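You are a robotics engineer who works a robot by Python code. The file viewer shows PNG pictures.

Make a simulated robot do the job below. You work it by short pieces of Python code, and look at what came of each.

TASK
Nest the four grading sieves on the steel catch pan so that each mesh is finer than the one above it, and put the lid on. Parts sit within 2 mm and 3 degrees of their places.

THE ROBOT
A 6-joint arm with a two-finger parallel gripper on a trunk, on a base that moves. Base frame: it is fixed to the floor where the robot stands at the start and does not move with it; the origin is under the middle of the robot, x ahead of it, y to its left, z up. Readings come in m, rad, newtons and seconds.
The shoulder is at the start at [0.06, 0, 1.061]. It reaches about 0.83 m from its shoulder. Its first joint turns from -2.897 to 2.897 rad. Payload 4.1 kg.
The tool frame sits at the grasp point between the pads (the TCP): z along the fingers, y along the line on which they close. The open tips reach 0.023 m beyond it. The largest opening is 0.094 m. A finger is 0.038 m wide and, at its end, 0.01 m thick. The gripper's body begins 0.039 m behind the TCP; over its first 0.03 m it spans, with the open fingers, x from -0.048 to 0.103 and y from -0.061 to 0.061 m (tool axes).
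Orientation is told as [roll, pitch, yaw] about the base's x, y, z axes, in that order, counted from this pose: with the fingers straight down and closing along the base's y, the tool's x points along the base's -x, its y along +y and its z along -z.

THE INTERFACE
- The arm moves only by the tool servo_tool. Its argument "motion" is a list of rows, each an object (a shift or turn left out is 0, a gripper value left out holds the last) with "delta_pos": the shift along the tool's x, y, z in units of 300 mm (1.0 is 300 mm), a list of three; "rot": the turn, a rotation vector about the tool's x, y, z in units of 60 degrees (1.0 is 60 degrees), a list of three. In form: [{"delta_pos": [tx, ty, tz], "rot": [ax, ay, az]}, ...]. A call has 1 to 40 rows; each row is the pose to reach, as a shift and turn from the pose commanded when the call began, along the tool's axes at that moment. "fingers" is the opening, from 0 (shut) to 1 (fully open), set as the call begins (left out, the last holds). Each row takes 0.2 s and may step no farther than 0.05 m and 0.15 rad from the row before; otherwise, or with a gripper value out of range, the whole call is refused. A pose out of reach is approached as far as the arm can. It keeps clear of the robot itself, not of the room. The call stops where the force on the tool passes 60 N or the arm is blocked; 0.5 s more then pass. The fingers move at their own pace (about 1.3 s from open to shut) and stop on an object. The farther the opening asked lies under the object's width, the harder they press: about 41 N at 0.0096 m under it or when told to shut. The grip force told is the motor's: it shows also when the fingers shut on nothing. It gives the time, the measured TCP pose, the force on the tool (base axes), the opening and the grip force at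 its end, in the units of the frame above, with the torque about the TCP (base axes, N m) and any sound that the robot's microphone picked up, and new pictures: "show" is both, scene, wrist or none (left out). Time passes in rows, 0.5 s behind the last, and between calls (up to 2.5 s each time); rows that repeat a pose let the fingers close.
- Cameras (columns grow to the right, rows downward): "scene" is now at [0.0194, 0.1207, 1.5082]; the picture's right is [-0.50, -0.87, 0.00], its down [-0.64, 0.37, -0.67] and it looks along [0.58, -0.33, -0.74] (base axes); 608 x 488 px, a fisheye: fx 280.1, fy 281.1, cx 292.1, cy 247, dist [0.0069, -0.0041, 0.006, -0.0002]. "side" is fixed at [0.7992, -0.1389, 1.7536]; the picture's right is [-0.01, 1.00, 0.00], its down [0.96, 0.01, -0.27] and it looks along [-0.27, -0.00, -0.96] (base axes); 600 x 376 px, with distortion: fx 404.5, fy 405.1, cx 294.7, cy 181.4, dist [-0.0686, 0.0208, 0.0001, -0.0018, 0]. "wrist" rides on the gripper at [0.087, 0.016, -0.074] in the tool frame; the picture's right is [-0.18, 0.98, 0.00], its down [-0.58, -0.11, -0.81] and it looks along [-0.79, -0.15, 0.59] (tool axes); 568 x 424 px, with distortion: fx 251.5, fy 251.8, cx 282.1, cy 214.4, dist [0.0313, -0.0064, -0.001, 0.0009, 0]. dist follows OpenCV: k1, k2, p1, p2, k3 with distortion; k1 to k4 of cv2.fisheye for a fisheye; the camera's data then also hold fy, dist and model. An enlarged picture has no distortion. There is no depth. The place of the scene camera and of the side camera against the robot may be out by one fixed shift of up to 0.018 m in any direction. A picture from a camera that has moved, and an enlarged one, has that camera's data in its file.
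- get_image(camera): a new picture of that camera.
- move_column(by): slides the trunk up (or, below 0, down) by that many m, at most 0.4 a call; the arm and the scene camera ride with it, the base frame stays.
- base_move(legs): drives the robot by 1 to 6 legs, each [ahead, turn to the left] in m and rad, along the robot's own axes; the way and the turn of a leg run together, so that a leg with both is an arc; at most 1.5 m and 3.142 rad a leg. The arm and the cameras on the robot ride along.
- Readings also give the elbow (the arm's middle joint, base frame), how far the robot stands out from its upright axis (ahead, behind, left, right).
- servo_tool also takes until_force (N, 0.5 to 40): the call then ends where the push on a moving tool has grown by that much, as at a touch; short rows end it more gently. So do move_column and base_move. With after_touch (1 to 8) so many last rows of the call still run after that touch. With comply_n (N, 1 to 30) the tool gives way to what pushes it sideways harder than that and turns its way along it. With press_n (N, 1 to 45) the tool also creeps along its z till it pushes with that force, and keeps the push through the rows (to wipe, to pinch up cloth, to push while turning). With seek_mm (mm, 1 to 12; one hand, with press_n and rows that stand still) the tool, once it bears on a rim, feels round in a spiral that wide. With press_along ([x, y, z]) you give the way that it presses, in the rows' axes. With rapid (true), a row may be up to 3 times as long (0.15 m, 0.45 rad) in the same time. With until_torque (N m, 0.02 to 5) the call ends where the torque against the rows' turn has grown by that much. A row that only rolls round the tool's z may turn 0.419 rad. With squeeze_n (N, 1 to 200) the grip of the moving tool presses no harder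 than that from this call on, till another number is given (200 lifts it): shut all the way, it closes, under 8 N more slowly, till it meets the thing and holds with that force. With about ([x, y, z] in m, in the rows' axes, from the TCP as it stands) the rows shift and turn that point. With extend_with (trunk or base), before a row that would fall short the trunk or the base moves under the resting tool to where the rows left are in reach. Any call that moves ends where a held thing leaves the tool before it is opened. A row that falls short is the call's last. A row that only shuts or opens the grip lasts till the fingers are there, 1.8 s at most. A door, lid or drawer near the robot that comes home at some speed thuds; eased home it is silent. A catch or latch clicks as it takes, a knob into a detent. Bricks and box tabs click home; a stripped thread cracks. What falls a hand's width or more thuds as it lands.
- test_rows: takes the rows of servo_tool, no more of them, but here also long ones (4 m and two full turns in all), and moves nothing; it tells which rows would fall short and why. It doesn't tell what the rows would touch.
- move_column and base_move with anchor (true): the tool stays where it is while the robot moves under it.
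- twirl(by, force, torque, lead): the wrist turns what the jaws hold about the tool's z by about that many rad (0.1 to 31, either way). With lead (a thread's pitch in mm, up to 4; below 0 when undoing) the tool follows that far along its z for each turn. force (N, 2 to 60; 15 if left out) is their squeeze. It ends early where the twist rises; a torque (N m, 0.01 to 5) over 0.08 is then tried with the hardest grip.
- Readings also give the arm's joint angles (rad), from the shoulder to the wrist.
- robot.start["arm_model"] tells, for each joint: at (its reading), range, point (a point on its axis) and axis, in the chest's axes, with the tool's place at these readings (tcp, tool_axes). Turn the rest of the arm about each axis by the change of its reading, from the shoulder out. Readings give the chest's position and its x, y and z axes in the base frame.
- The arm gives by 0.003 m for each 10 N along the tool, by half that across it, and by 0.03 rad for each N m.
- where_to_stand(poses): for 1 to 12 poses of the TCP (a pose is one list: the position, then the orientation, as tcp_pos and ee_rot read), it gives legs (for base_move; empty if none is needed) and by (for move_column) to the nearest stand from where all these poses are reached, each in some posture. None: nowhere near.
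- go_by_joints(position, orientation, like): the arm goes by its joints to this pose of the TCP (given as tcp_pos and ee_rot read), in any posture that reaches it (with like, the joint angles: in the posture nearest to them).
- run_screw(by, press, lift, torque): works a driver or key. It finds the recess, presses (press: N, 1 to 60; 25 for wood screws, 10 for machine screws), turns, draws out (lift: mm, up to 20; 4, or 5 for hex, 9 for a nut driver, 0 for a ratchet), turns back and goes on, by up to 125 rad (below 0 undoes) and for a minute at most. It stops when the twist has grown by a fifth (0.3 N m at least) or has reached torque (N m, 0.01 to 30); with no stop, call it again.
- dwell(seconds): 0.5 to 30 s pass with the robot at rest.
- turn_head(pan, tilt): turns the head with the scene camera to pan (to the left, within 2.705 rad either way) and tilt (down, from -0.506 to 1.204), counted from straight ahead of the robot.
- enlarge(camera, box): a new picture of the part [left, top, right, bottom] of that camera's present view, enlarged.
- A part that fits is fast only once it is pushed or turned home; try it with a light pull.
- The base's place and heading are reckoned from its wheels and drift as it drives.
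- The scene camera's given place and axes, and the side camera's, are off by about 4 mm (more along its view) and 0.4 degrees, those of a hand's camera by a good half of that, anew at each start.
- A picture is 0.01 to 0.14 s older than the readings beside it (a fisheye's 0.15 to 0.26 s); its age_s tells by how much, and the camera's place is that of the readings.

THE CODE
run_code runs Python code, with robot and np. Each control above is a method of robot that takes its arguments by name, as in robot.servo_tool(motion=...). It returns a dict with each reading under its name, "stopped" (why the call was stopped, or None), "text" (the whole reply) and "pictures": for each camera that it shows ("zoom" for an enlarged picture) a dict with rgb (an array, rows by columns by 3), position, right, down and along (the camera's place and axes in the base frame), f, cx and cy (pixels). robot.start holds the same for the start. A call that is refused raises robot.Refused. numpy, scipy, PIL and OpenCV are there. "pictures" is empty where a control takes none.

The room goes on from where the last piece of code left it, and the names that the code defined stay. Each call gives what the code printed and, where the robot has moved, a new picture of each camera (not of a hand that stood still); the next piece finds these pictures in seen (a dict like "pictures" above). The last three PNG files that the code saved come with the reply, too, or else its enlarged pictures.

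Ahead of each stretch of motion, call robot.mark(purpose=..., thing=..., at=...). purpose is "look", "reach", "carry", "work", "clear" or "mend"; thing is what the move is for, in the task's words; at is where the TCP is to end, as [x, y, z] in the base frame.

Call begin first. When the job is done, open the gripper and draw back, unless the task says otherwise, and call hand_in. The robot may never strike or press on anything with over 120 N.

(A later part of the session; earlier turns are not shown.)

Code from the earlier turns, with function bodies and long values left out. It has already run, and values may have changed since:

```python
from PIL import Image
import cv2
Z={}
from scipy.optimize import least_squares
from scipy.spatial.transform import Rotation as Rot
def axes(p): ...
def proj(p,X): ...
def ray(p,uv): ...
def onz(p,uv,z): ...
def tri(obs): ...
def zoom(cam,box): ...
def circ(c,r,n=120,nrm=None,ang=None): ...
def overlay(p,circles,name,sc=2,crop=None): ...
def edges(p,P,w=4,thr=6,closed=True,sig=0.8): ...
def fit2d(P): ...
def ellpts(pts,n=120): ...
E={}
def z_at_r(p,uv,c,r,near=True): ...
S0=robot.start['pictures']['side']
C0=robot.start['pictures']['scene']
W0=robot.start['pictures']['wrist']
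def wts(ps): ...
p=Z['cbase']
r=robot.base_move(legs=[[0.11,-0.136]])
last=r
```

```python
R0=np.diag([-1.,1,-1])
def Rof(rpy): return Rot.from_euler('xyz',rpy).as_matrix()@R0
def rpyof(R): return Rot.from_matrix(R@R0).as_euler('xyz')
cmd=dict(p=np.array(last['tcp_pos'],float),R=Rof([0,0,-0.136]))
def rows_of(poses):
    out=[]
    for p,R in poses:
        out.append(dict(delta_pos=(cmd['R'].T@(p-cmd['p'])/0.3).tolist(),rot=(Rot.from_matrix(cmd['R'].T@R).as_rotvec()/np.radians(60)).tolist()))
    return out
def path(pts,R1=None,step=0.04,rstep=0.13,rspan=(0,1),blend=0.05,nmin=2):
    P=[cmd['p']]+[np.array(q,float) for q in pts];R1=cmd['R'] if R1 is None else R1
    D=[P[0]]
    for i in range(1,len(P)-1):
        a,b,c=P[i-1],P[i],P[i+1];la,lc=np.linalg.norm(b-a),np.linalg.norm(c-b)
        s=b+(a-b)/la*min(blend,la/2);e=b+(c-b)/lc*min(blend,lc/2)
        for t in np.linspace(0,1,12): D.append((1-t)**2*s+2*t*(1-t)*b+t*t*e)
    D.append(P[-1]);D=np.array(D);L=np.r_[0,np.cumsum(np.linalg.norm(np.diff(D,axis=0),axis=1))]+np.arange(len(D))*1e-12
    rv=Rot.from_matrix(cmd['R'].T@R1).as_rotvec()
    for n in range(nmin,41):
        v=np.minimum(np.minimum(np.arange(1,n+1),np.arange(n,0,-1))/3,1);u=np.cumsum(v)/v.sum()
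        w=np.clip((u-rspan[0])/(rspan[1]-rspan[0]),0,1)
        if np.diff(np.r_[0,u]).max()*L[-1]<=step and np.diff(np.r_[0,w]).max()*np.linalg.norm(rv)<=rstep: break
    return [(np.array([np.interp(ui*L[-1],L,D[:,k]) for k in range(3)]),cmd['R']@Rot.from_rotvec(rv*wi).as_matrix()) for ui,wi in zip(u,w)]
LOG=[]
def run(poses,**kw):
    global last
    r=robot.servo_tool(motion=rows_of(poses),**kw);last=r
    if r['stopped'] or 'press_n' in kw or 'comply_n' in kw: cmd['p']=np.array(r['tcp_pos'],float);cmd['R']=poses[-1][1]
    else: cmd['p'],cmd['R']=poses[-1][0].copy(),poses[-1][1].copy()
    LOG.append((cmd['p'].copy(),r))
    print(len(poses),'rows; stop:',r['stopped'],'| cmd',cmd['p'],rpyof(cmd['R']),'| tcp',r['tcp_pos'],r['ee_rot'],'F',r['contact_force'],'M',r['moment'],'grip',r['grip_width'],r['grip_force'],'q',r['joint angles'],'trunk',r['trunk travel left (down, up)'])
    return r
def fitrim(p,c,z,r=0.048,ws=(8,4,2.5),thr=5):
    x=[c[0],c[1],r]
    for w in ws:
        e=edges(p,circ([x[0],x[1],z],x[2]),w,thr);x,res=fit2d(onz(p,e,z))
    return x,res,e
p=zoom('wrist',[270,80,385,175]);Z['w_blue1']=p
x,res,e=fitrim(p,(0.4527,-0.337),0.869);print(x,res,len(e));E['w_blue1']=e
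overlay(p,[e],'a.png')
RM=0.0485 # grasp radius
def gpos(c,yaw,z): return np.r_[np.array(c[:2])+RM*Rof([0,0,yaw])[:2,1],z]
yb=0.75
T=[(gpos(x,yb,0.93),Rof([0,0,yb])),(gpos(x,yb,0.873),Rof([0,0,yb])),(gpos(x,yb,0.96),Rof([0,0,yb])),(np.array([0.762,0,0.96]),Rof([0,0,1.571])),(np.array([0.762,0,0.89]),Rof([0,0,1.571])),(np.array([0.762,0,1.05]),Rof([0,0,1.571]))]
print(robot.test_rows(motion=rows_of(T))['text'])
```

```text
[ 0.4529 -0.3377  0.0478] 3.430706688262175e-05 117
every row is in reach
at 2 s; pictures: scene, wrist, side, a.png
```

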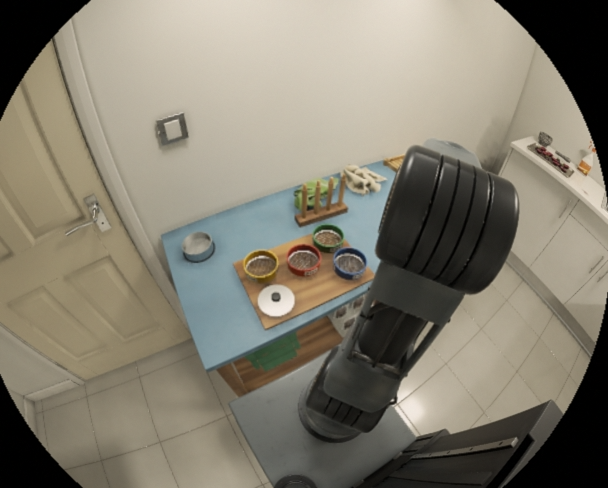

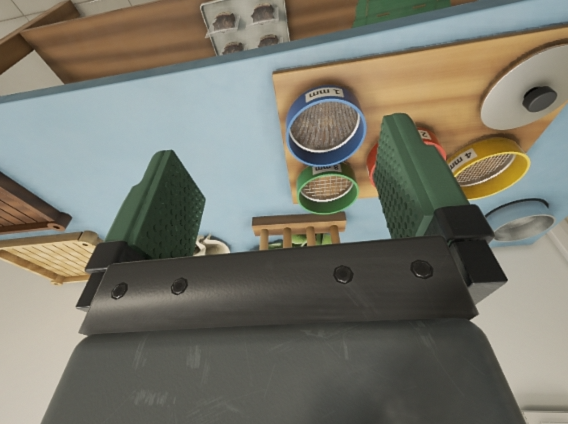

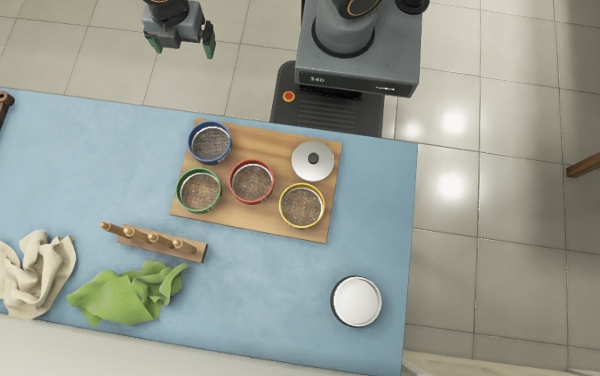

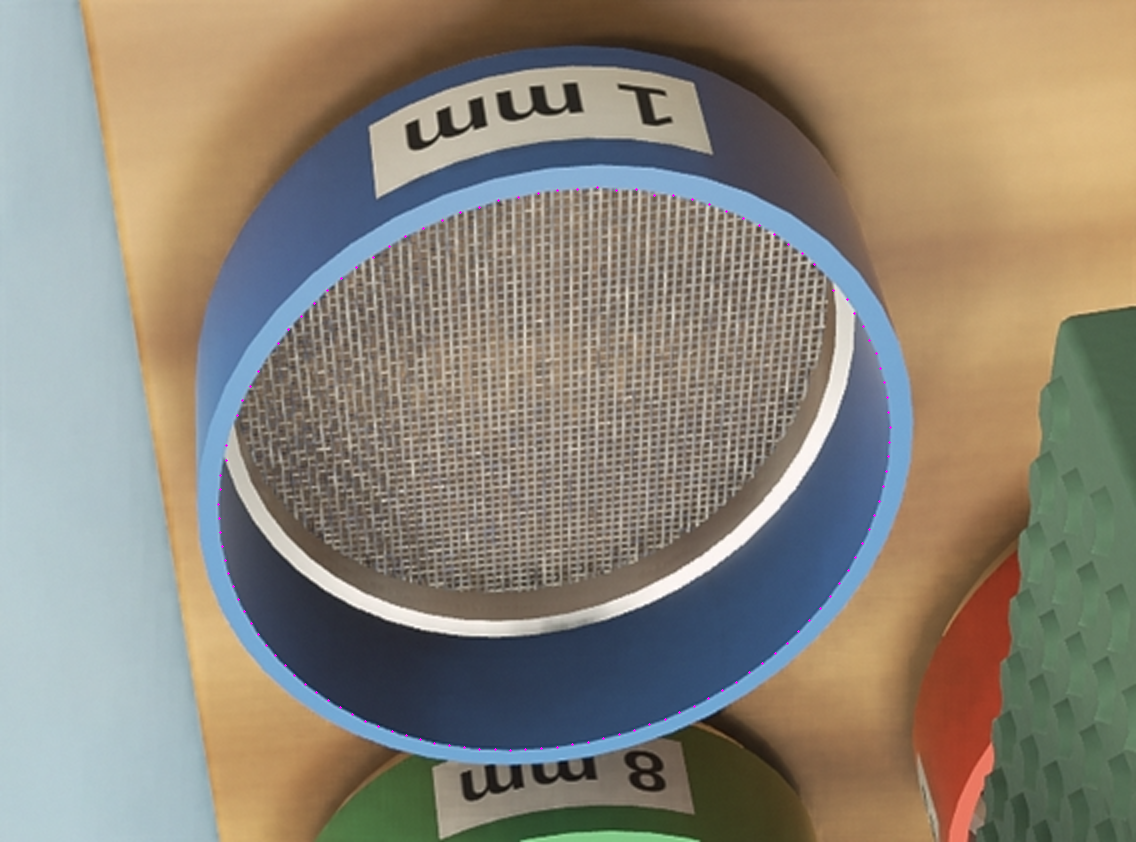

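```python
RM=0.048;cB=np.array([0.4533,-0.3377])
robot.mark(purpose='reach',thing='1 mm sieve (blue)',at=gpos(cB,yb,0.872).tolist())
r=run(path([gpos(cB,yb,0.97),gpos(cB,yb,0.915)],Rof([0,0,yb]),rspan=(0,0.95)),fingers=0.32)
```

```text
10 rows; stop: None | cmd [ 0.4206 -0.3026  0.915 ] [0.   0.   0.75] | tcp [0.4211, -0.3013, 0.9149] [-0.001, 0.004, 0.751] F [-0.6, 0.6, 0.3] M [0.02, 0.01, -0.01] grip 0.0301 0.0 q [0.714, 0.377, 0.0, 2.117, -0.005, 0.644, -1.599] trunk [-0.491, 0.099]
at 4 s; pictures: scene, wrist, side
```

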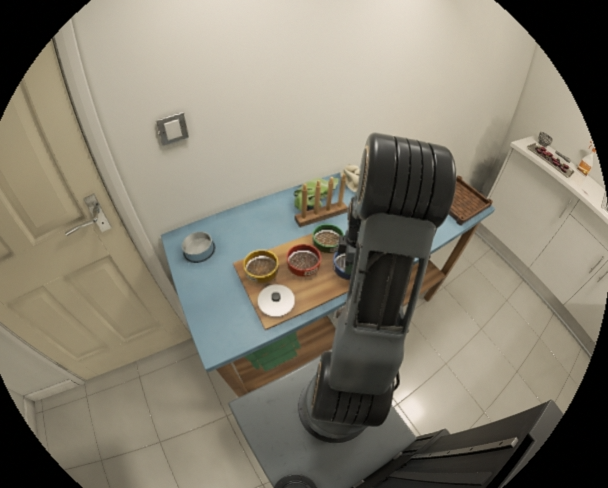

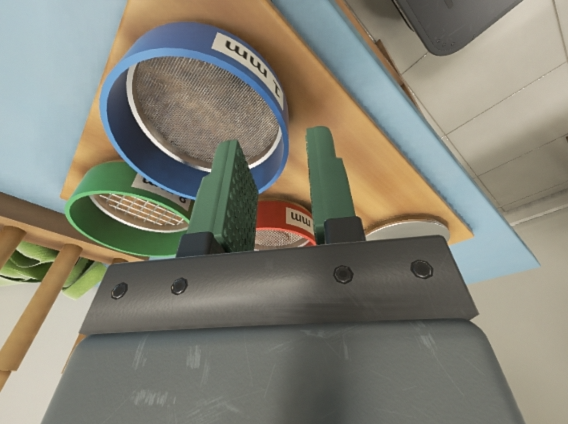

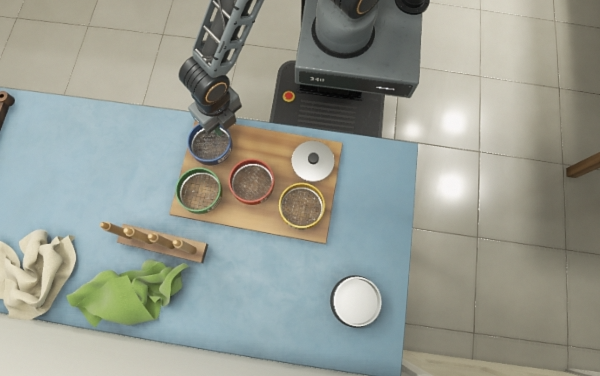

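```python
Wp=seen['wrist']
for p,r in ((W0,robot.start),(Wp,last)):
    R=Rof(r['ee_rot']);print(R.T@(p['position']-r['tcp_pos']),axes(p)@R)
al=np.array([-0.7924,-0.1487,0.5915]);al/=np.linalg.norm(al);ri_=np.array([al[1],-al[0],0]);ri_/=np.linalg.norm(ri_);dn=np.cross(al,ri_)
CAMT=dict(position=np.array([0.087,0.0163,-0.074]),right=ri_,down=dn,along=al);print(CAMT)
def intool(p): q=dict(p);q.update(CAMT);return q
def fit3d(p,sets,x0,tilt=True):
    # sets: list of (edge px, radius, dz along the axis)
    def f(x):
        Rm=Rot.from_rotvec([x[3],x[4],0]).as_matrix() if tilt else np.eye(3);out=[]
        for e,r,dz in sets:
            d=ray(p,e)@Rm;o=(p['position']-x[:3])@Rm;t=(dz-o[2])/d[:,2];Q=o+d*t[:,None];out.append(np.hypot(Q[:,0],Q[:,1])-r)
        return np.concatenate(out)
    s=least_squares(f,np.r_[x0[:3],0,0] if tilt else np.array(x0[:3]),loss='cauchy',f_scale=0.0001,x_scale=0.001)
    return s.x,np.median(np.abs(s.fun))
p=zoom('wrist',[70,5,350,215]);Z['w_blue2']=p
x,res,e=fitrim(p,cB,0.869);print(x,res,len(e))
print('base',fit3d(p,[(e,0.048,0)],[*x[:2],0.869]))
print('tool',fit3d(intool(p),[(e,0.048,0)],[0,-0.048,0.046]))
w=last['grip_width']/2
F=np.array([[sx*0.019,sy*w,z] for sx in (1,-1) for sy in (1,-1) for z in np.linspace(-0.02,0.023,10)])
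overlay(intool(p),[e,F],'a.png')
```

```text
[ 0.0869  0.017  -0.0731] [[-0.1844  0.9829  0.0015]
 [-0.5814 -0.1078 -0.8064]
 [-0.7924 -0.1495  0.5913]]
[ 0.0881  0.0154 -0.072 ] [[-0.1832  0.9831  0.0003]
 [-0.5803 -0.1079 -0.8072]
 [-0.7935 -0.1481  0.5902]]
{'position': array([ 0.087 ,  0.0163, -0.074 ]), 'right': array([-0.1844,  0.9828,  0.    ]), 'down': array([-0.5814, -0.1091, -0.8063]), 'along': array([-0.7924, -0.1487,  0.5915])}
[ 0.4516 -0.3385  0.0474] 2.796435249215884e-05 99
base (array([ 0.453 , -0.3384,  0.8674,  0.0005,  0.0004]), np.float64(2.508564239115524e-05))
tool (array([ 0.001 , -0.048 ,  0.0457, -0.0022, -0.0025]), np.float64(2.5085832229140848e-05))
at 4 s; pictures: a.png
```

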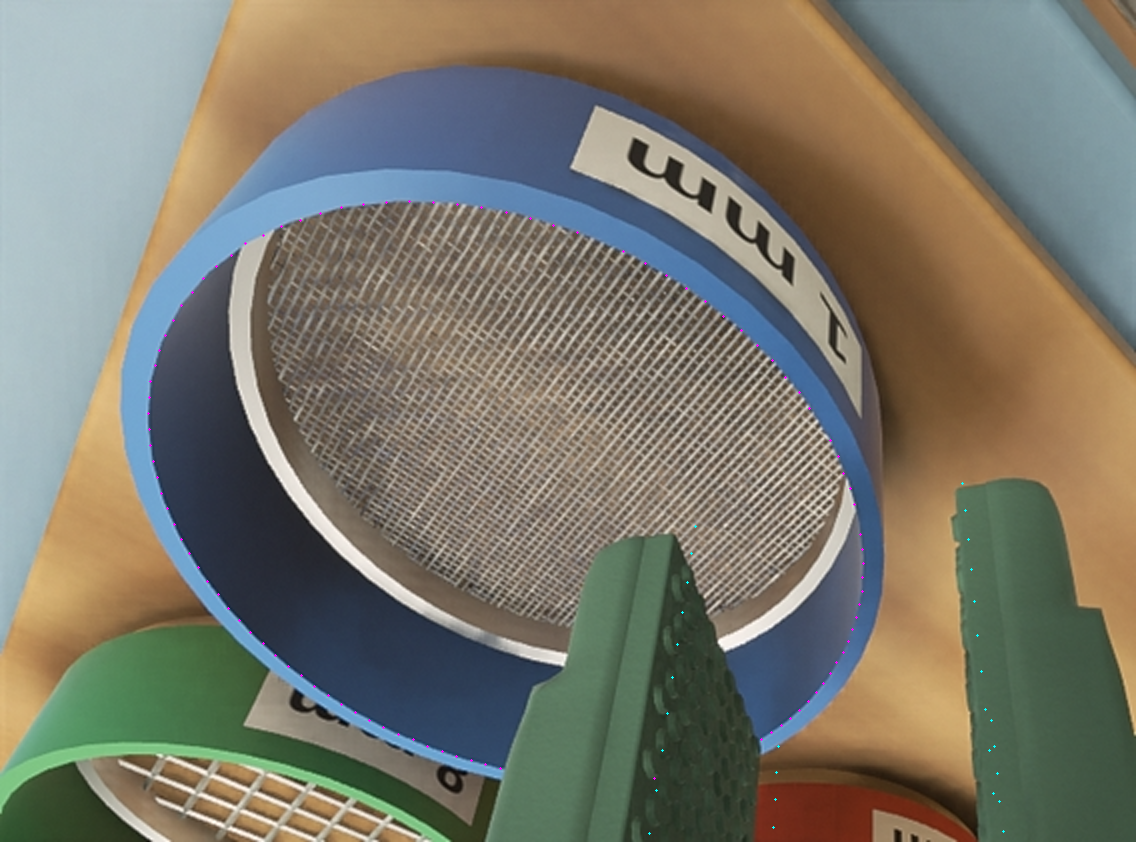

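```python
def tool(d): return cmd['p']+cmd['R']@np.array(d,float)
r=run(path([tool([0.001,0.0003,0.042])],step=0.02))
r=run([(cmd['p'].copy(),cmd['R'])],fingers=0.0,squeeze_n=35)
def fitheld(p,x0,name=None,ws=(10,5,2.5),tilt=True,r=0.048):
    x=np.r_[x0,0,0][:5]
    for w in ws:
        e=edges(p,circ(x[:3],r,180,nrm=x[3:5]),w,5);y,res=fit3d(p,[(e,r,0)],x,tilt and w<6);x=np.r_[y,0,0][:5]
    if name: overlay(p,[e,circ(x[:3],0.051,nrm=x[3:5])],name)
    return x,res,len(e)
p=intool(zoom('wrist',[30,80,350,320]));print(fitheld(p,[0,-0.048,0.004],'a.png'))
```

```text
4 rows; stop: None | cmd [ 0.4196 -0.303   0.873 ] [0.   0.   0.75] | tcp [0.4193, -0.3035, 0.8743] [-0.004, 0.004, 0.751] F [-0.2, -0.3, -0.3] M [-0.04, -0.01, 0.01] grip 0.0301 0.1 q [0.719, 0.48, 0.0, 2.126, -0.005, 0.532, -1.6] trunk [-0.491, 0.099]
1 rows; stop: None | cmd [ 0.4196 -0.303   0.873 ] [0.   0.   0.75] | tcp [0.4192, -0.3035, 0.8742] [-0.005, 0.004, 0.751] F [-0.2, 0.0, 0.3] M [0.01, 0.01, -0.03] grip 0.0059 36.5 q [0.719, 0.48, 0.0, 2.126, -0.009, 0.531, -1.599] trunk [-0.491, 0.099]
(array([ 0.0009, -0.0493,  0.0049, -0.0043, -0.0045]), np.float64(3.17418453486297e-05), 140)
at 7 s; pictures: scene, wrist, side, a.png
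```

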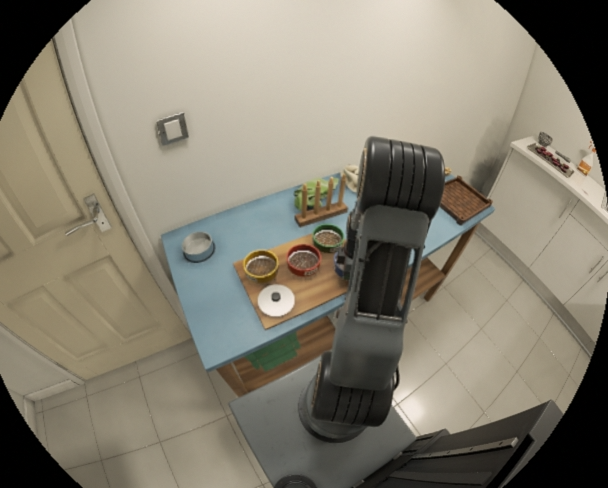

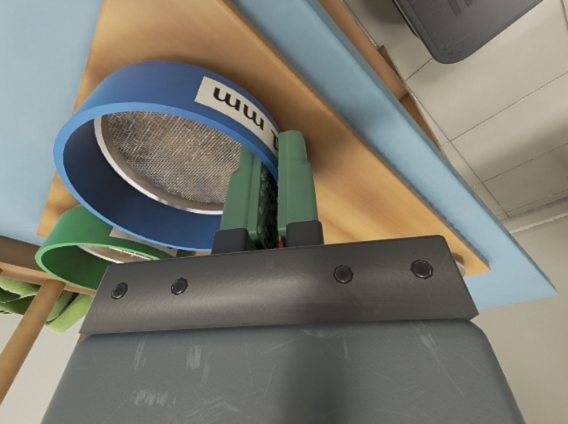

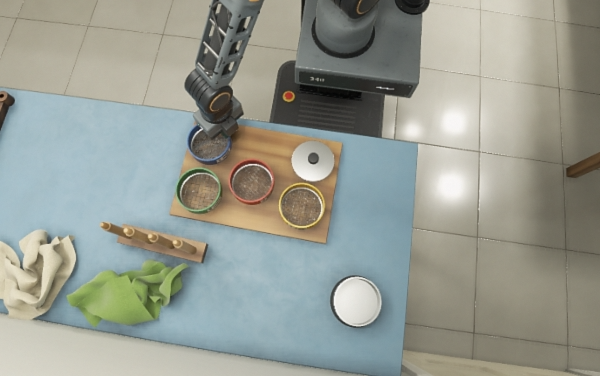

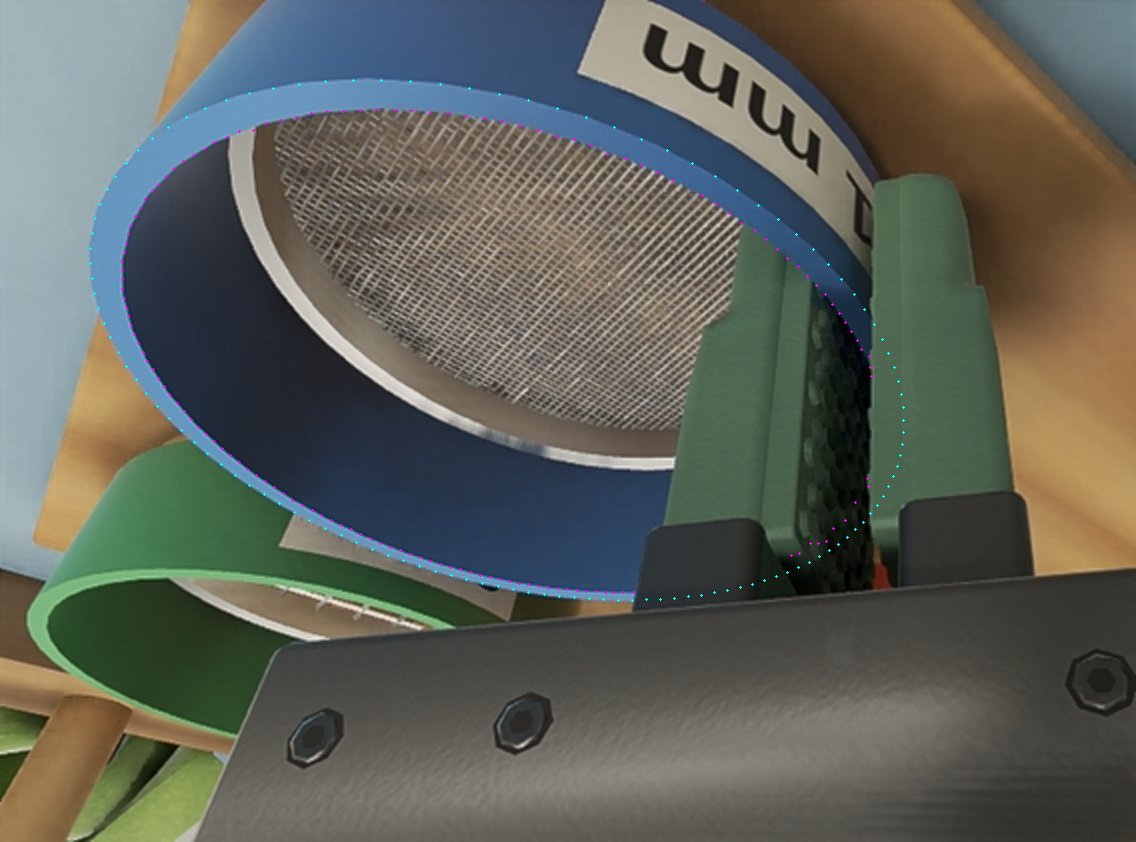

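```python
cP=np.array([0.812,0.001]);YP=1.571;RP=Rof([0,0,YP])
robot.mark(purpose='carry',thing='1 mm sieve (blue) onto the catch pan',at=[0.763,0.001,0.896])
r=run(path([cmd['p']+[0,0,0.085],[0.7625,0.001,0.958],[0.7625,0.001,0.928]],RP,rspan=(0.1,0.93),blend=0.04,step=0.045))
pw=intool(zoom('wrist',[30,0,330,245]));h=fitheld(pw,[0.001,-0.049,0.005],'a.png');print(h)
ps=zoom('side',[317,265,397,335]);Image.fromarray(ps['rgb']).save('b.png')
```

```text
15 rows; stop: None | cmd [0.7625 0.001  0.928 ] [0.    0.    1.571] | tcp [0.7599, 0.0017, 0.9294] [-0.003, 0.001, 1.573] F [-0.7, 0.2, -0.9] M [-0.01, 0.01, 0.01] grip 0.0055 37.0 q [-0.168, 0.923, 0.0, 1.1, 0.0, 1.115, -1.543] trunk [-0.491, 0.099]
(array([ 0.0008, -0.0494,  0.0052, -0.0033, -0.0041]), np.float64(3.422854018227117e-05), 122)
at 10 s; pictures: scene, wrist, side, a.png, b.png
```

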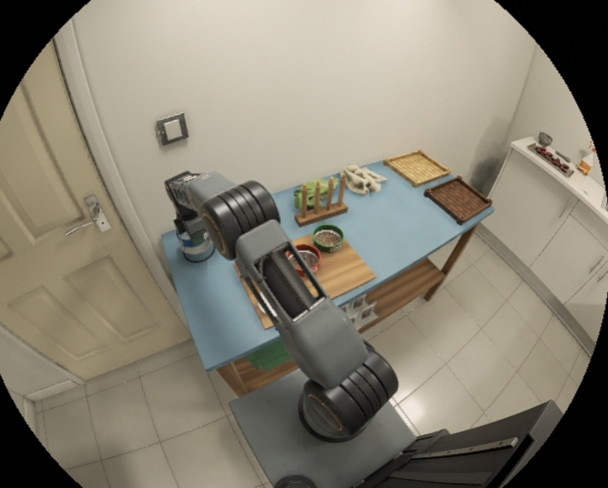

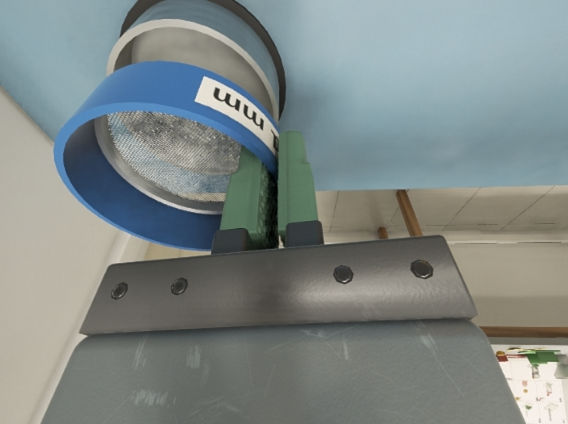

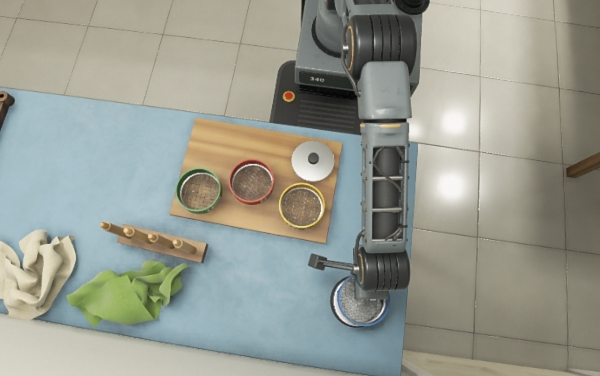

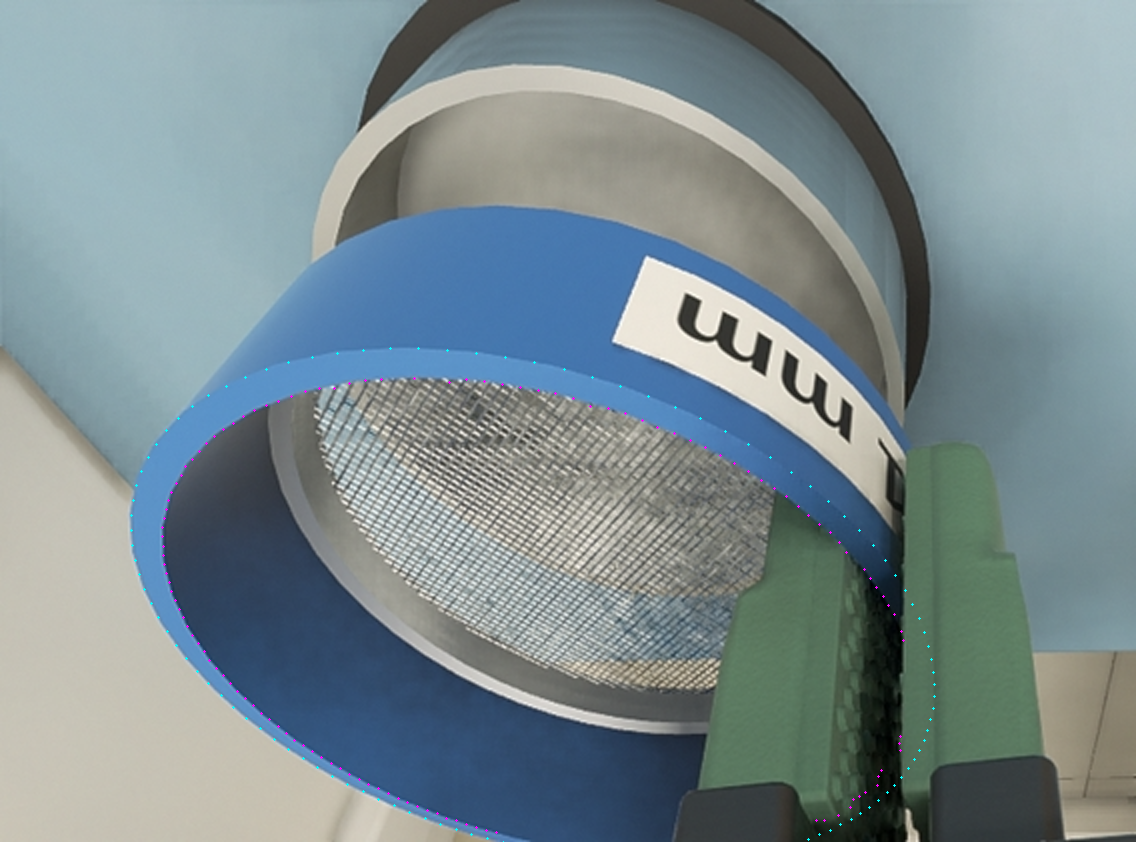

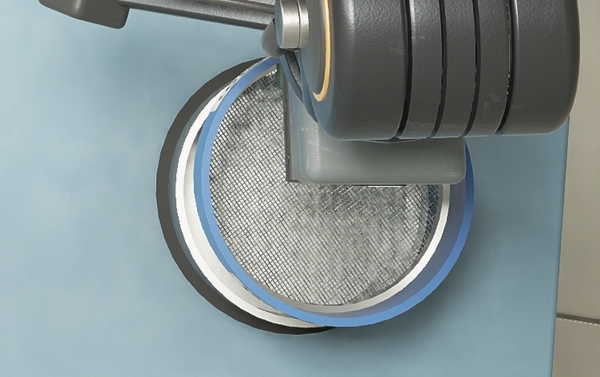

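```python
def hullmask(p,h):
    Rm=Rot.from_rotvec([h[3],h[4],0]).as_matrix()
    P=np.r_[proj(p,circ(h[:3],0.052,nrm=h[3:5])),proj(p,circ(h[:3]+Rm[:,2]*0.031,0.052,nrm=h[3:5]))]
    return cv2.convexHull(P.astype(np.float32))
def outside(e,H): return e[[cv2.pointPolygonTest(H,(float(a),float(b)),False)<0 for a,b in e]]
def fitbelow(p,h,x0,name=None,ws=(4,3,2)):
    H=hullmask(p,h);x=np.r_[x0,0,0][:5]
    for w in ws:
        es=[(outside(edges(p,circ(x[:3],r,300,nrm=x[3:5]),w,3),H),r,0) for r in (0.048,0.051)]
        y,res=fit3d(p,es,x,False);x=np.r_[y,0,0]
    xt,rt=fit3d(p,es,x,True)
    if name: overlay(p,[es[0][0],es[1][0]],name)
    print('below level',x[:3],res,[len(a[0]) for a in es],'tilted',xt,rt)
    return x,xt,es
x0,_=fit3d(pw,[(np.array([(313,245),(340,160),(420,90),(540,65),(700,105),(830,212),(895,340)])/2,0.051,0),(np.array([(336,238),(400,135),(530,91),(700,135),(820,240)])/2,0.048,0)],[0,-0.05,0.068],False);print(x0)
b,bt,es=fitbelow(pw,h[0],x0,'a.png')
for s in es: print(fit3d(pw,[s],b,True))
hh=h[0];eo=edges(pw,circ(hh[:3],0.051,180,nrm=hh[3:5]),2.5,3);print('held outer',fit3d(pw,[(eo,0.051,0)],hh,True))
dz=bt[2]-hh[2]
xp,res,e=fitrim(Z['side_pan'],(0.8092,-0.0047),0.862,0.051,ws=(3,2));print('side pan',xp,res)
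e=edges(ps,ellpts([(194,185),(336,327),(474,190),(235,287),(436,285),(232,88)]),4);xs,res=fit2d(onz(ps,e,0.862+dz))
xs,res,e=fitrim(ps,xs,0.862+dz,0.051,ws=(3,2));print('side held',xs,res,len(e))
overlay(ps,[e],'b.png')
print('wrist says move',cmd['R']@(bt[:3]-hh[:3]),cmd['R']@(b[:3]-hh[:3]),'side says',xp[:2]-xs[:2])
```

```text
[ 0.0038 -0.0538  0.073 ]
below level [ 0.0041 -0.0537  0.0726] 5.6707378246367846e-05 [118, 125] tilted [ 0.0041 -0.0536  0.072   0.0002 -0.0113] 4.6305874431148975e-05
(array([ 0.004 , -0.0538,  0.0727, -0.0038, -0.0011]), np.float64(2.779861299154196e-05))
(array([ 0.0041, -0.0537,  0.0726, -0.0021, -0.    ]), np.float64(3.892259548460286e-05))
held outer (array([ 0.0009, -0.0493,  0.005 , -0.0045, -0.0044]), np.float64(4.069383166300372e-05))
side pan [ 0.8092 -0.0047  0.051 ] 1.5877896457402313e-05
side held [ 0.8041 -0.0019  0.0513] 0.000177990696975161 45
wrist says move [ 0.0042 -0.0033 -0.0669] [ 0.0043 -0.0033 -0.0675] side says [ 0.0051 -0.0027]
at 10 s; pictures: a.png, b.png
```

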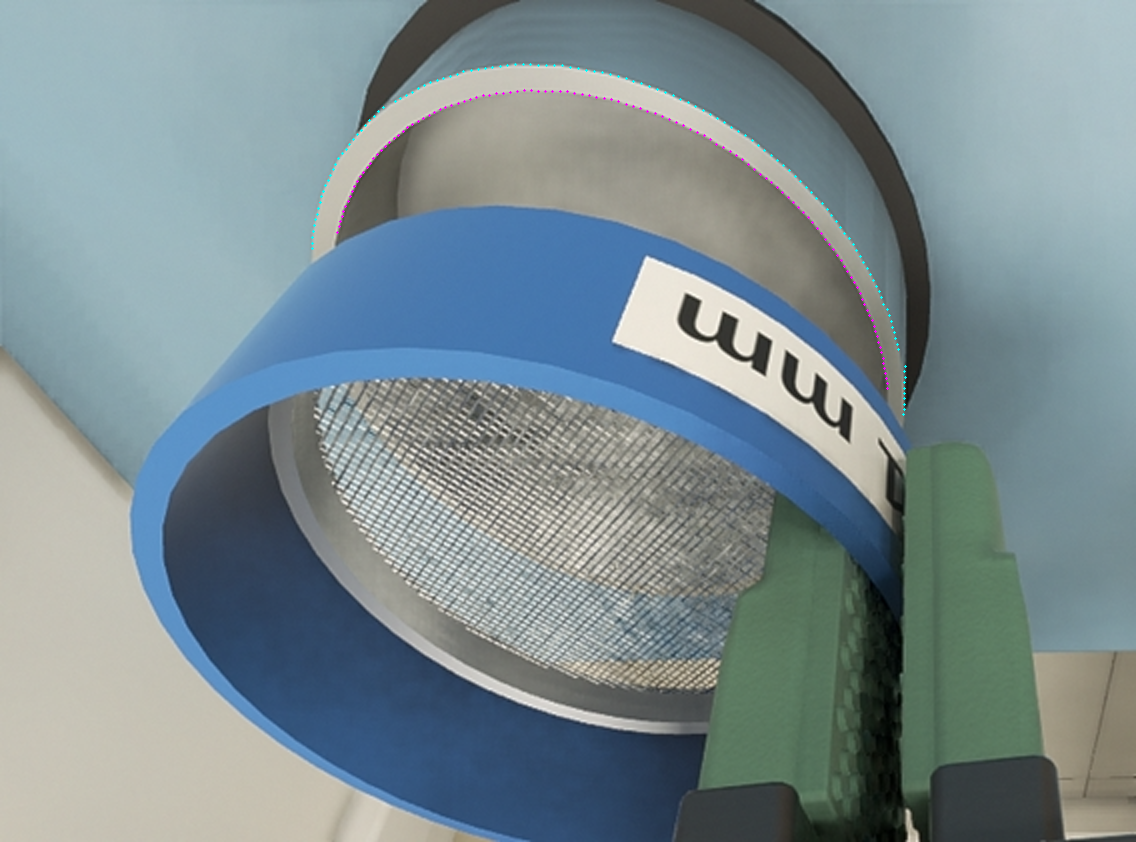

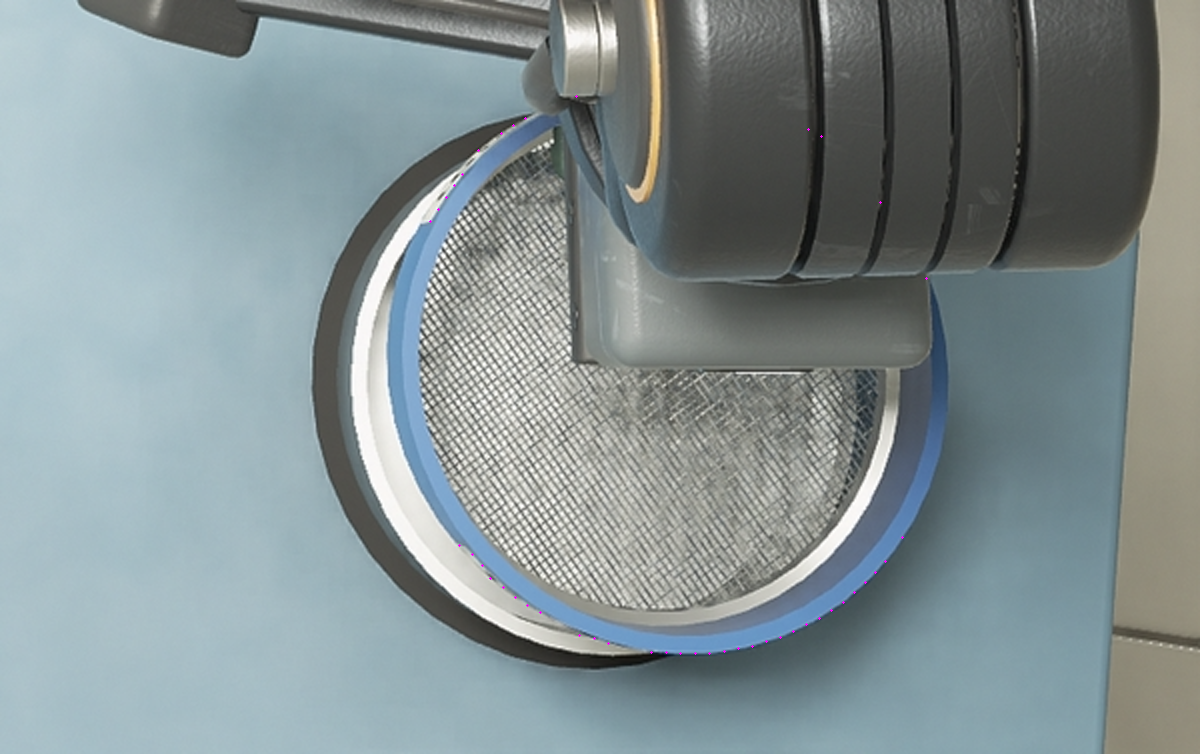

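```python
r=run(path([cmd['p']+[0.0045,-0.0033,-0.0245]],step=0.015))
def fitbelow(p,h,x0,name=None,ws=(6,3,2)):
    H=hullmask(p,h);x=np.r_[x0,0,0][:5]
    for w in ws:
        es=[(outside(edges(p,circ(x[:3],r,300,nrm=x[3:5]),w,3),H),r,0) for r in (0.048,0.051)]
        es=[s for s in es if len(s[0])>5]
        y,res=fit3d(p,es,x,False);x=np.r_[y,0,0]
    if name: overlay(p,[s[0] for s in es]+[circ(h[:3],0.048,nrm=h[3:5])],name)
    print('below level',x[:3],res,[len(a[0]) for a in es])
    for s in es: print('  ',s[1],fit3d(p,[s],x,False))
    return x
pw=intool(zoom('wrist',[30,0,330,245]));h=fitheld(pw,hh)[0];print(h)
b=fitbelow(pw,h,h[:3]+[0,0,0.043],'a.png');print('move',cmd['R']@(b[:3]-h[:3]))
ps=zoom('side',[317,265,397,335]);xs,res,e=fitrim(ps,xp,0.862+b[2]-h[2],0.048,ws=(4,3,2));print('side',xp[:2]-xs[:2],xs,res,len(e));overlay(ps,[e],'b.png')
```

```text
2 rows; stop: None | cmd [ 0.767  -0.0023  0.9035] [0.    0.    1.571] | tcp [0.7657, -0.0014, 0.9039] [-0.003, 0.001, 1.573] F [0.0, 0.3, 0.0] M [-0.02, 0.06, 0.0] grip 0.0055 36.4 q [-0.161, 0.981, 0.0, 1.072, -0.002, 1.086, -1.55] trunk [-0.491, 0.099]
[ 0.0009 -0.0492  0.0049 -0.0063 -0.0041]
below level [-0.0001 -0.049   0.0478] 1.329781828850879e-05 [41, 90]
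   0.048 (array([-0.0006, -0.0494,  0.0493]), np.float64(2.9005843672672005e-05))
   0.051 (array([-0.0001, -0.049 ,  0.0478]), np.float64(2.698242297962533e-05))
move [-0.0002  0.0009 -0.0429]
side [-0.     0.001] [ 0.8093 -0.0057  0.0478] 7.412481090934842e-05 85
at 11 s; pictures: scene, wrist, side, a.png, b.png
```

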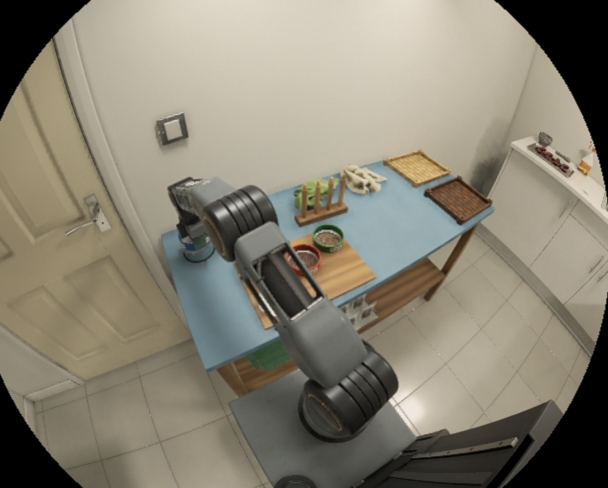

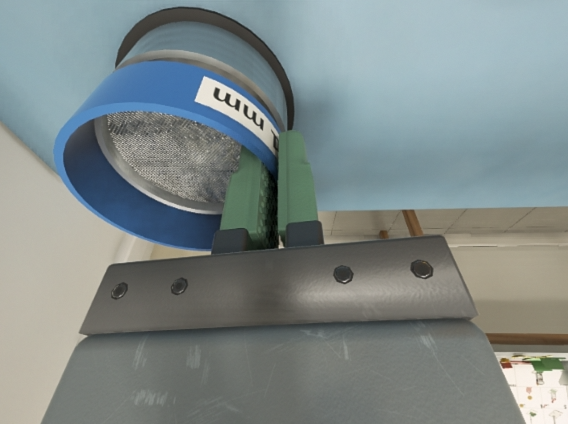

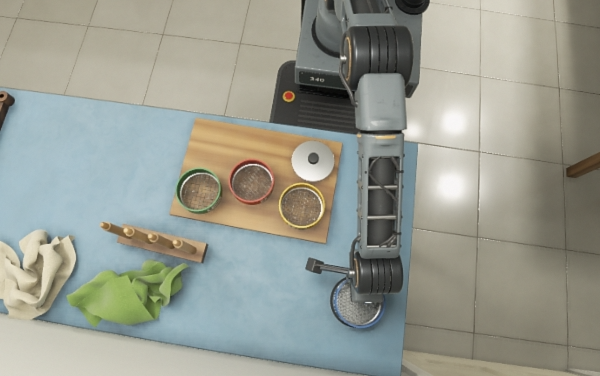

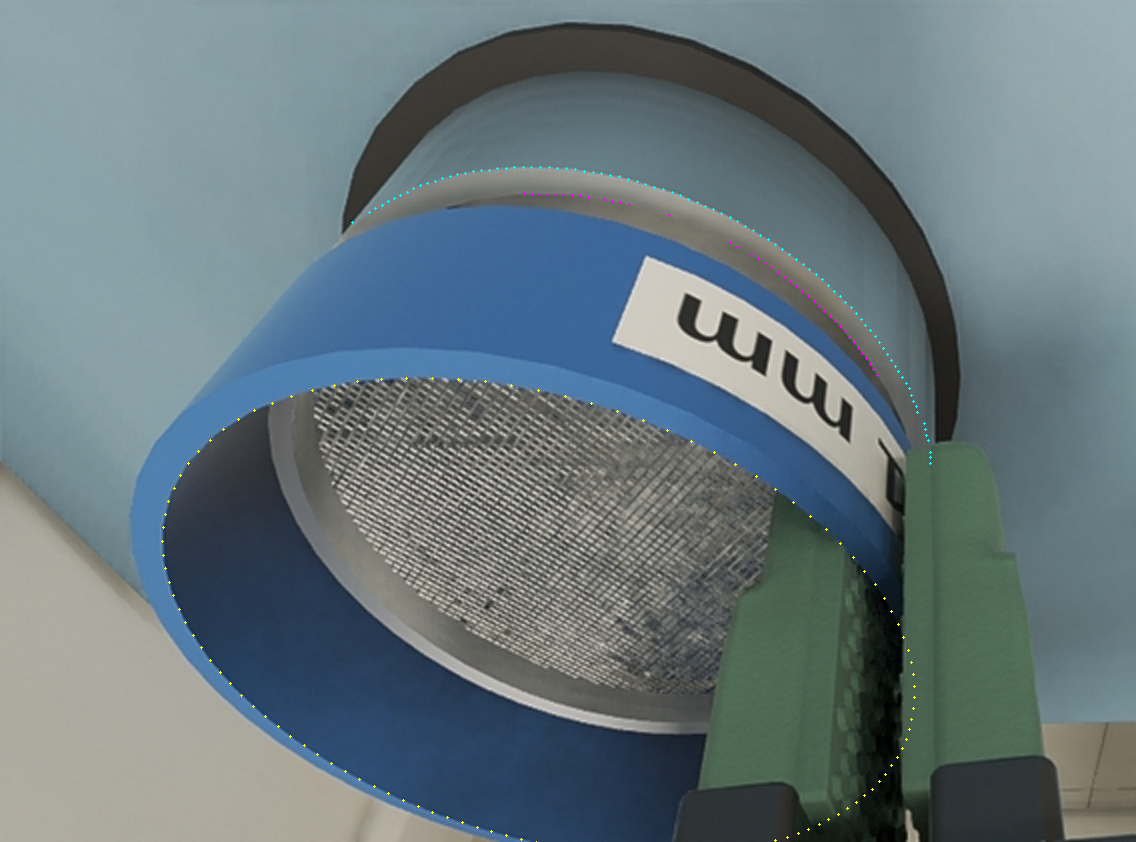

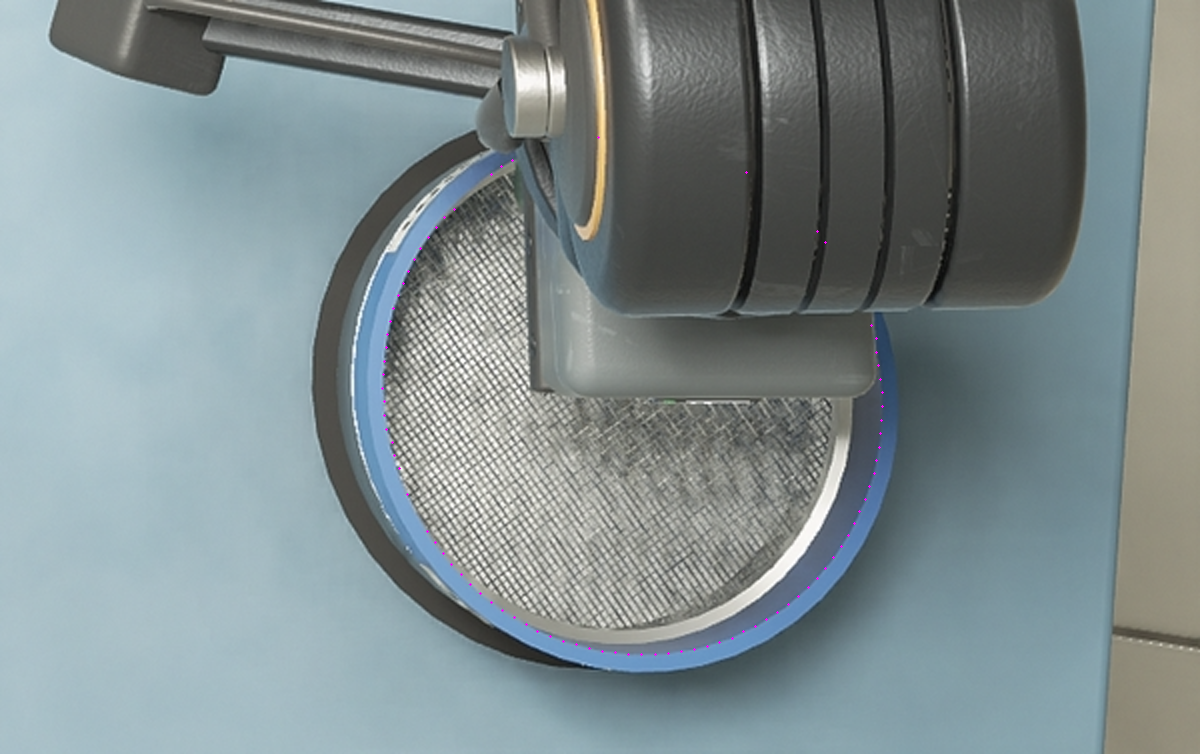

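```python
def setdown(dxy,depth,F=4,n=7):
    p0=cmd['p'].copy()
    return run([(p0+[dxy[0],dxy[1],-depth*(i+1)/n],cmd['R']) for i in range(n)],until_force=F)
r=setdown((-0.0001,0.0008),0.0145)
pw=intool(zoom('wrist',[30,0,330,245]));h=fitheld(pw,hh,'a.png')[0];print(h)
ps=zoom('side',[317,265,397,335]);xs,res,e=fitrim(ps,xp,0.862+0.03,0.048,ws=(4,3,2));print('side',xp[:2]-xs[:2],xs,res,len(e))
pc=zoom('scene',[168,208,228,268]);Image.fromarray(pc['rgb']).save('b.png')
```

```text
7 rows; stop: stopped in row 7: the force on the tool changed by as much as was asked; the commanded pose now lies on the row's line, as far along as the tool got | cmd [ 0.767  -0.0032  0.8913] [0.    0.    1.571] | tcp [0.767, -0.0032, 0.8913] [-0.005, 0.003, 1.573] F [-0.5, 0.9, -0.1] M [-0.02, -0.05, 0.04] grip 0.0055 36.4 q [-0.159, 1.004, 0.0, 1.07, -0.002, 1.063, -1.552] trunk [-0.491, 0.099]
[ 0.0009 -0.0491  0.0048 -0.0065 -0.0033]
side [ 0.0005 -0.0006] [ 0.8087 -0.004   0.0482] 0.00025756565698868694 45
at 13 s; pictures: scene, wrist, side, a.png, b.png
```

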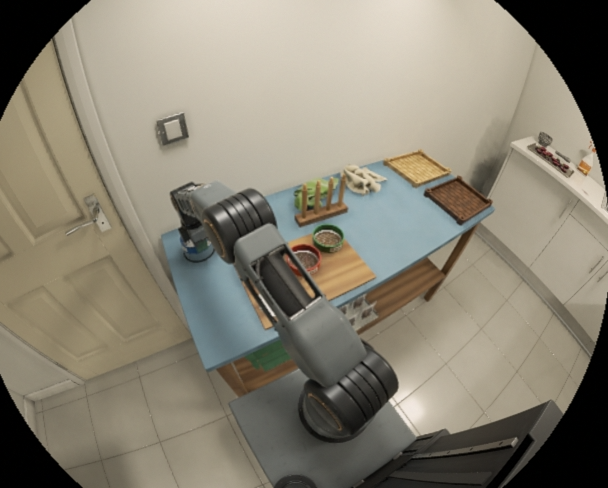

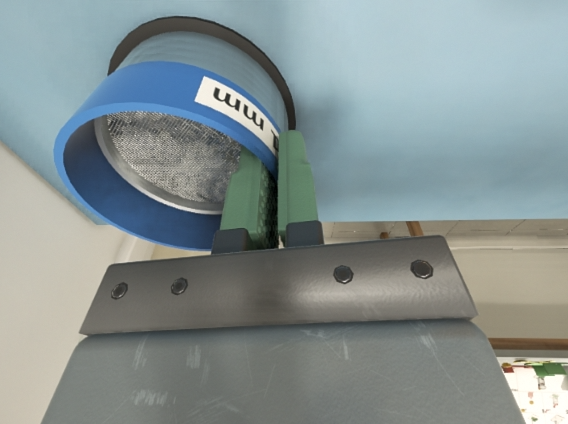

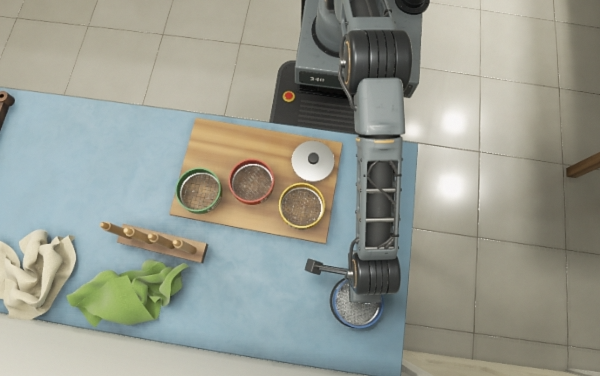

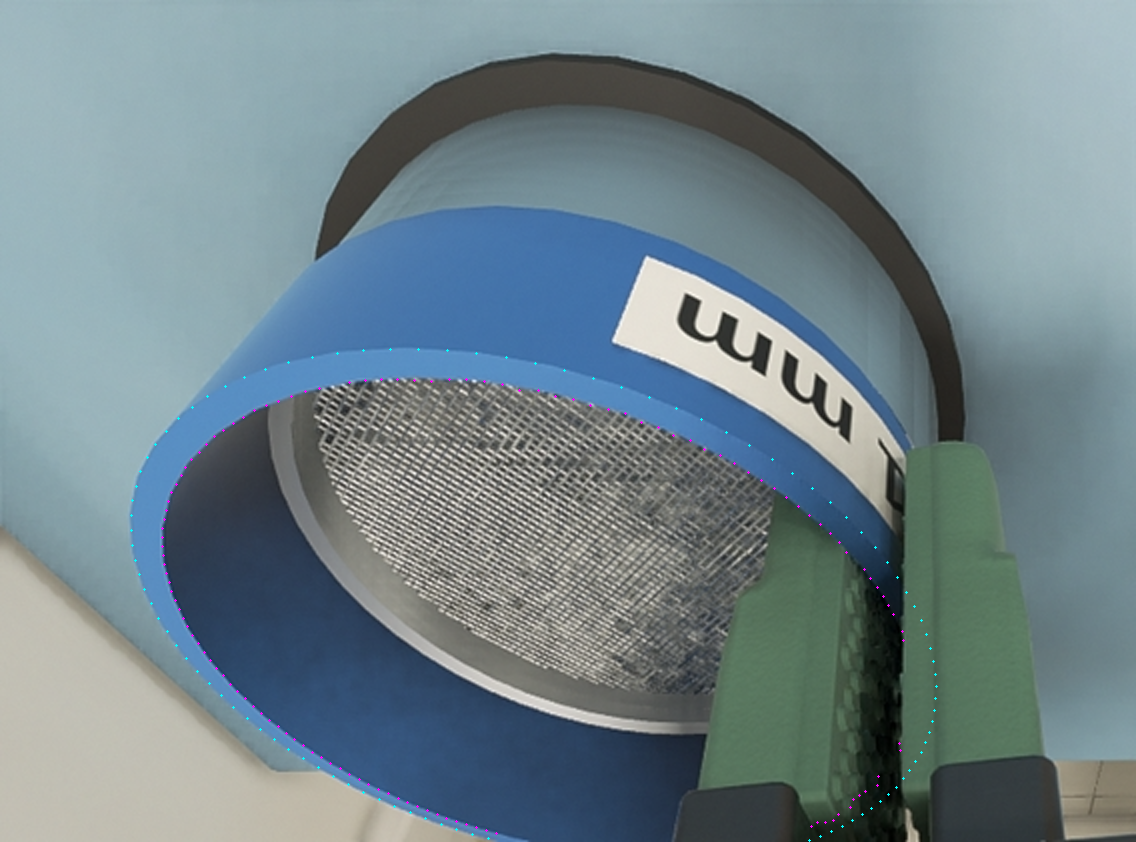

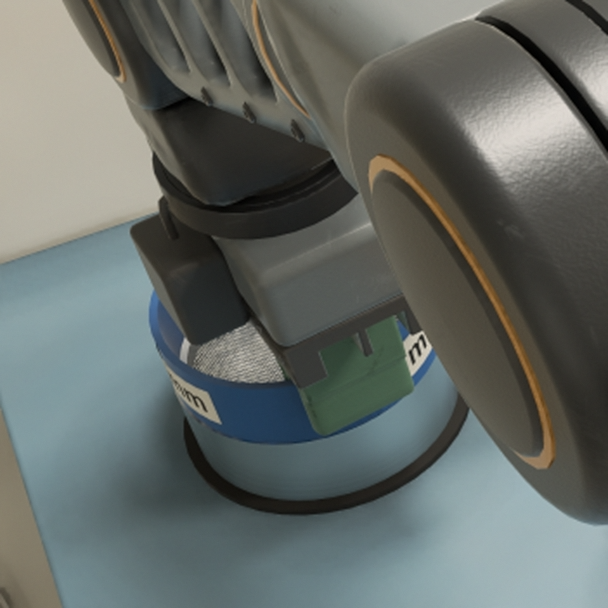

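```python
pl_blue=cmd['p'].copy()
robot.mark(purpose='clear',thing='1 mm sieve (blue)',at=cmd['p'].tolist())
r=run([(cmd['p'].copy(),cmd['R'])],fingers=0.3)
assert r['grip_width']>0.022
cR=np.array([0.5492,-0.2364]);yr=1.05
robot.mark(purpose='reach',thing='2 mm sieve (red)',at=gpos(cR,yr,0.873).tolist())
r=run(path([cmd['p']+[0,0,0.065],gpos(cR,yr,0.95),gpos(cR,yr,0.91)],Rof([0,0,yr]),rspan=(0.12,0.93),blend=0.03,step=0.045))
pw=intool(zoom('wrist',[60,5,340,215]));g=fitheld(pw,[0.001,-0.049,0.041],'a.png',ws=(14,8,4,2.5));print(g)
ps=zoom('side',[317,265,397,335]);xs,res,e=fitrim(ps,xp,0.862+0.03,0.048,ws=(4,3,2));print('side',xp[:2]-xs[:2],xs,res,len(e))
pc=zoom('scene',[168,208,228,268]);Image.fromarray(pc['rgb']).save('b.png')
```

```text
1 rows; stop: None | cmd [ 0.767  -0.0032  0.8913] [0.    0.    1.571] | tcp [0.7669, -0.0032, 0.8912] [-0.002, -0.002, 1.572] F [-0.1, 0.9, -0.3] M [0.0, 0.0, -0.03] grip 0.0284 0.1 q [-0.159, 1.007, 0.0, 1.065, 0.0, 1.07, -1.548] trunk [-0.491, 0.099]
12 rows; stop: None | cmd [ 0.5076 -0.2125  0.91  ] [0.   0.   1.05] | tcp [0.5069, -0.2118, 0.9097] [0.0, -0.001, 1.048] F [-0.7, 0.3, -0.2] M [0.01, -0.02, 0.04] grip 0.0284 0.1 q [0.394, 0.405, 0.0, 2.091, 0.0, 0.644, -1.578] trunk [-0.491, 0.099]
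(array([-0.0019, -0.0499,  0.0416, -0.0023,  0.0006]), np.float64(4.8659546548396326e-05), 155)
side [ 0.0004 -0.0007] [ 0.8089 -0.004   0.0483] 0.00020139637102789543 66
at 16 s; pictures: scene, wrist, side, a.png, b.png
```

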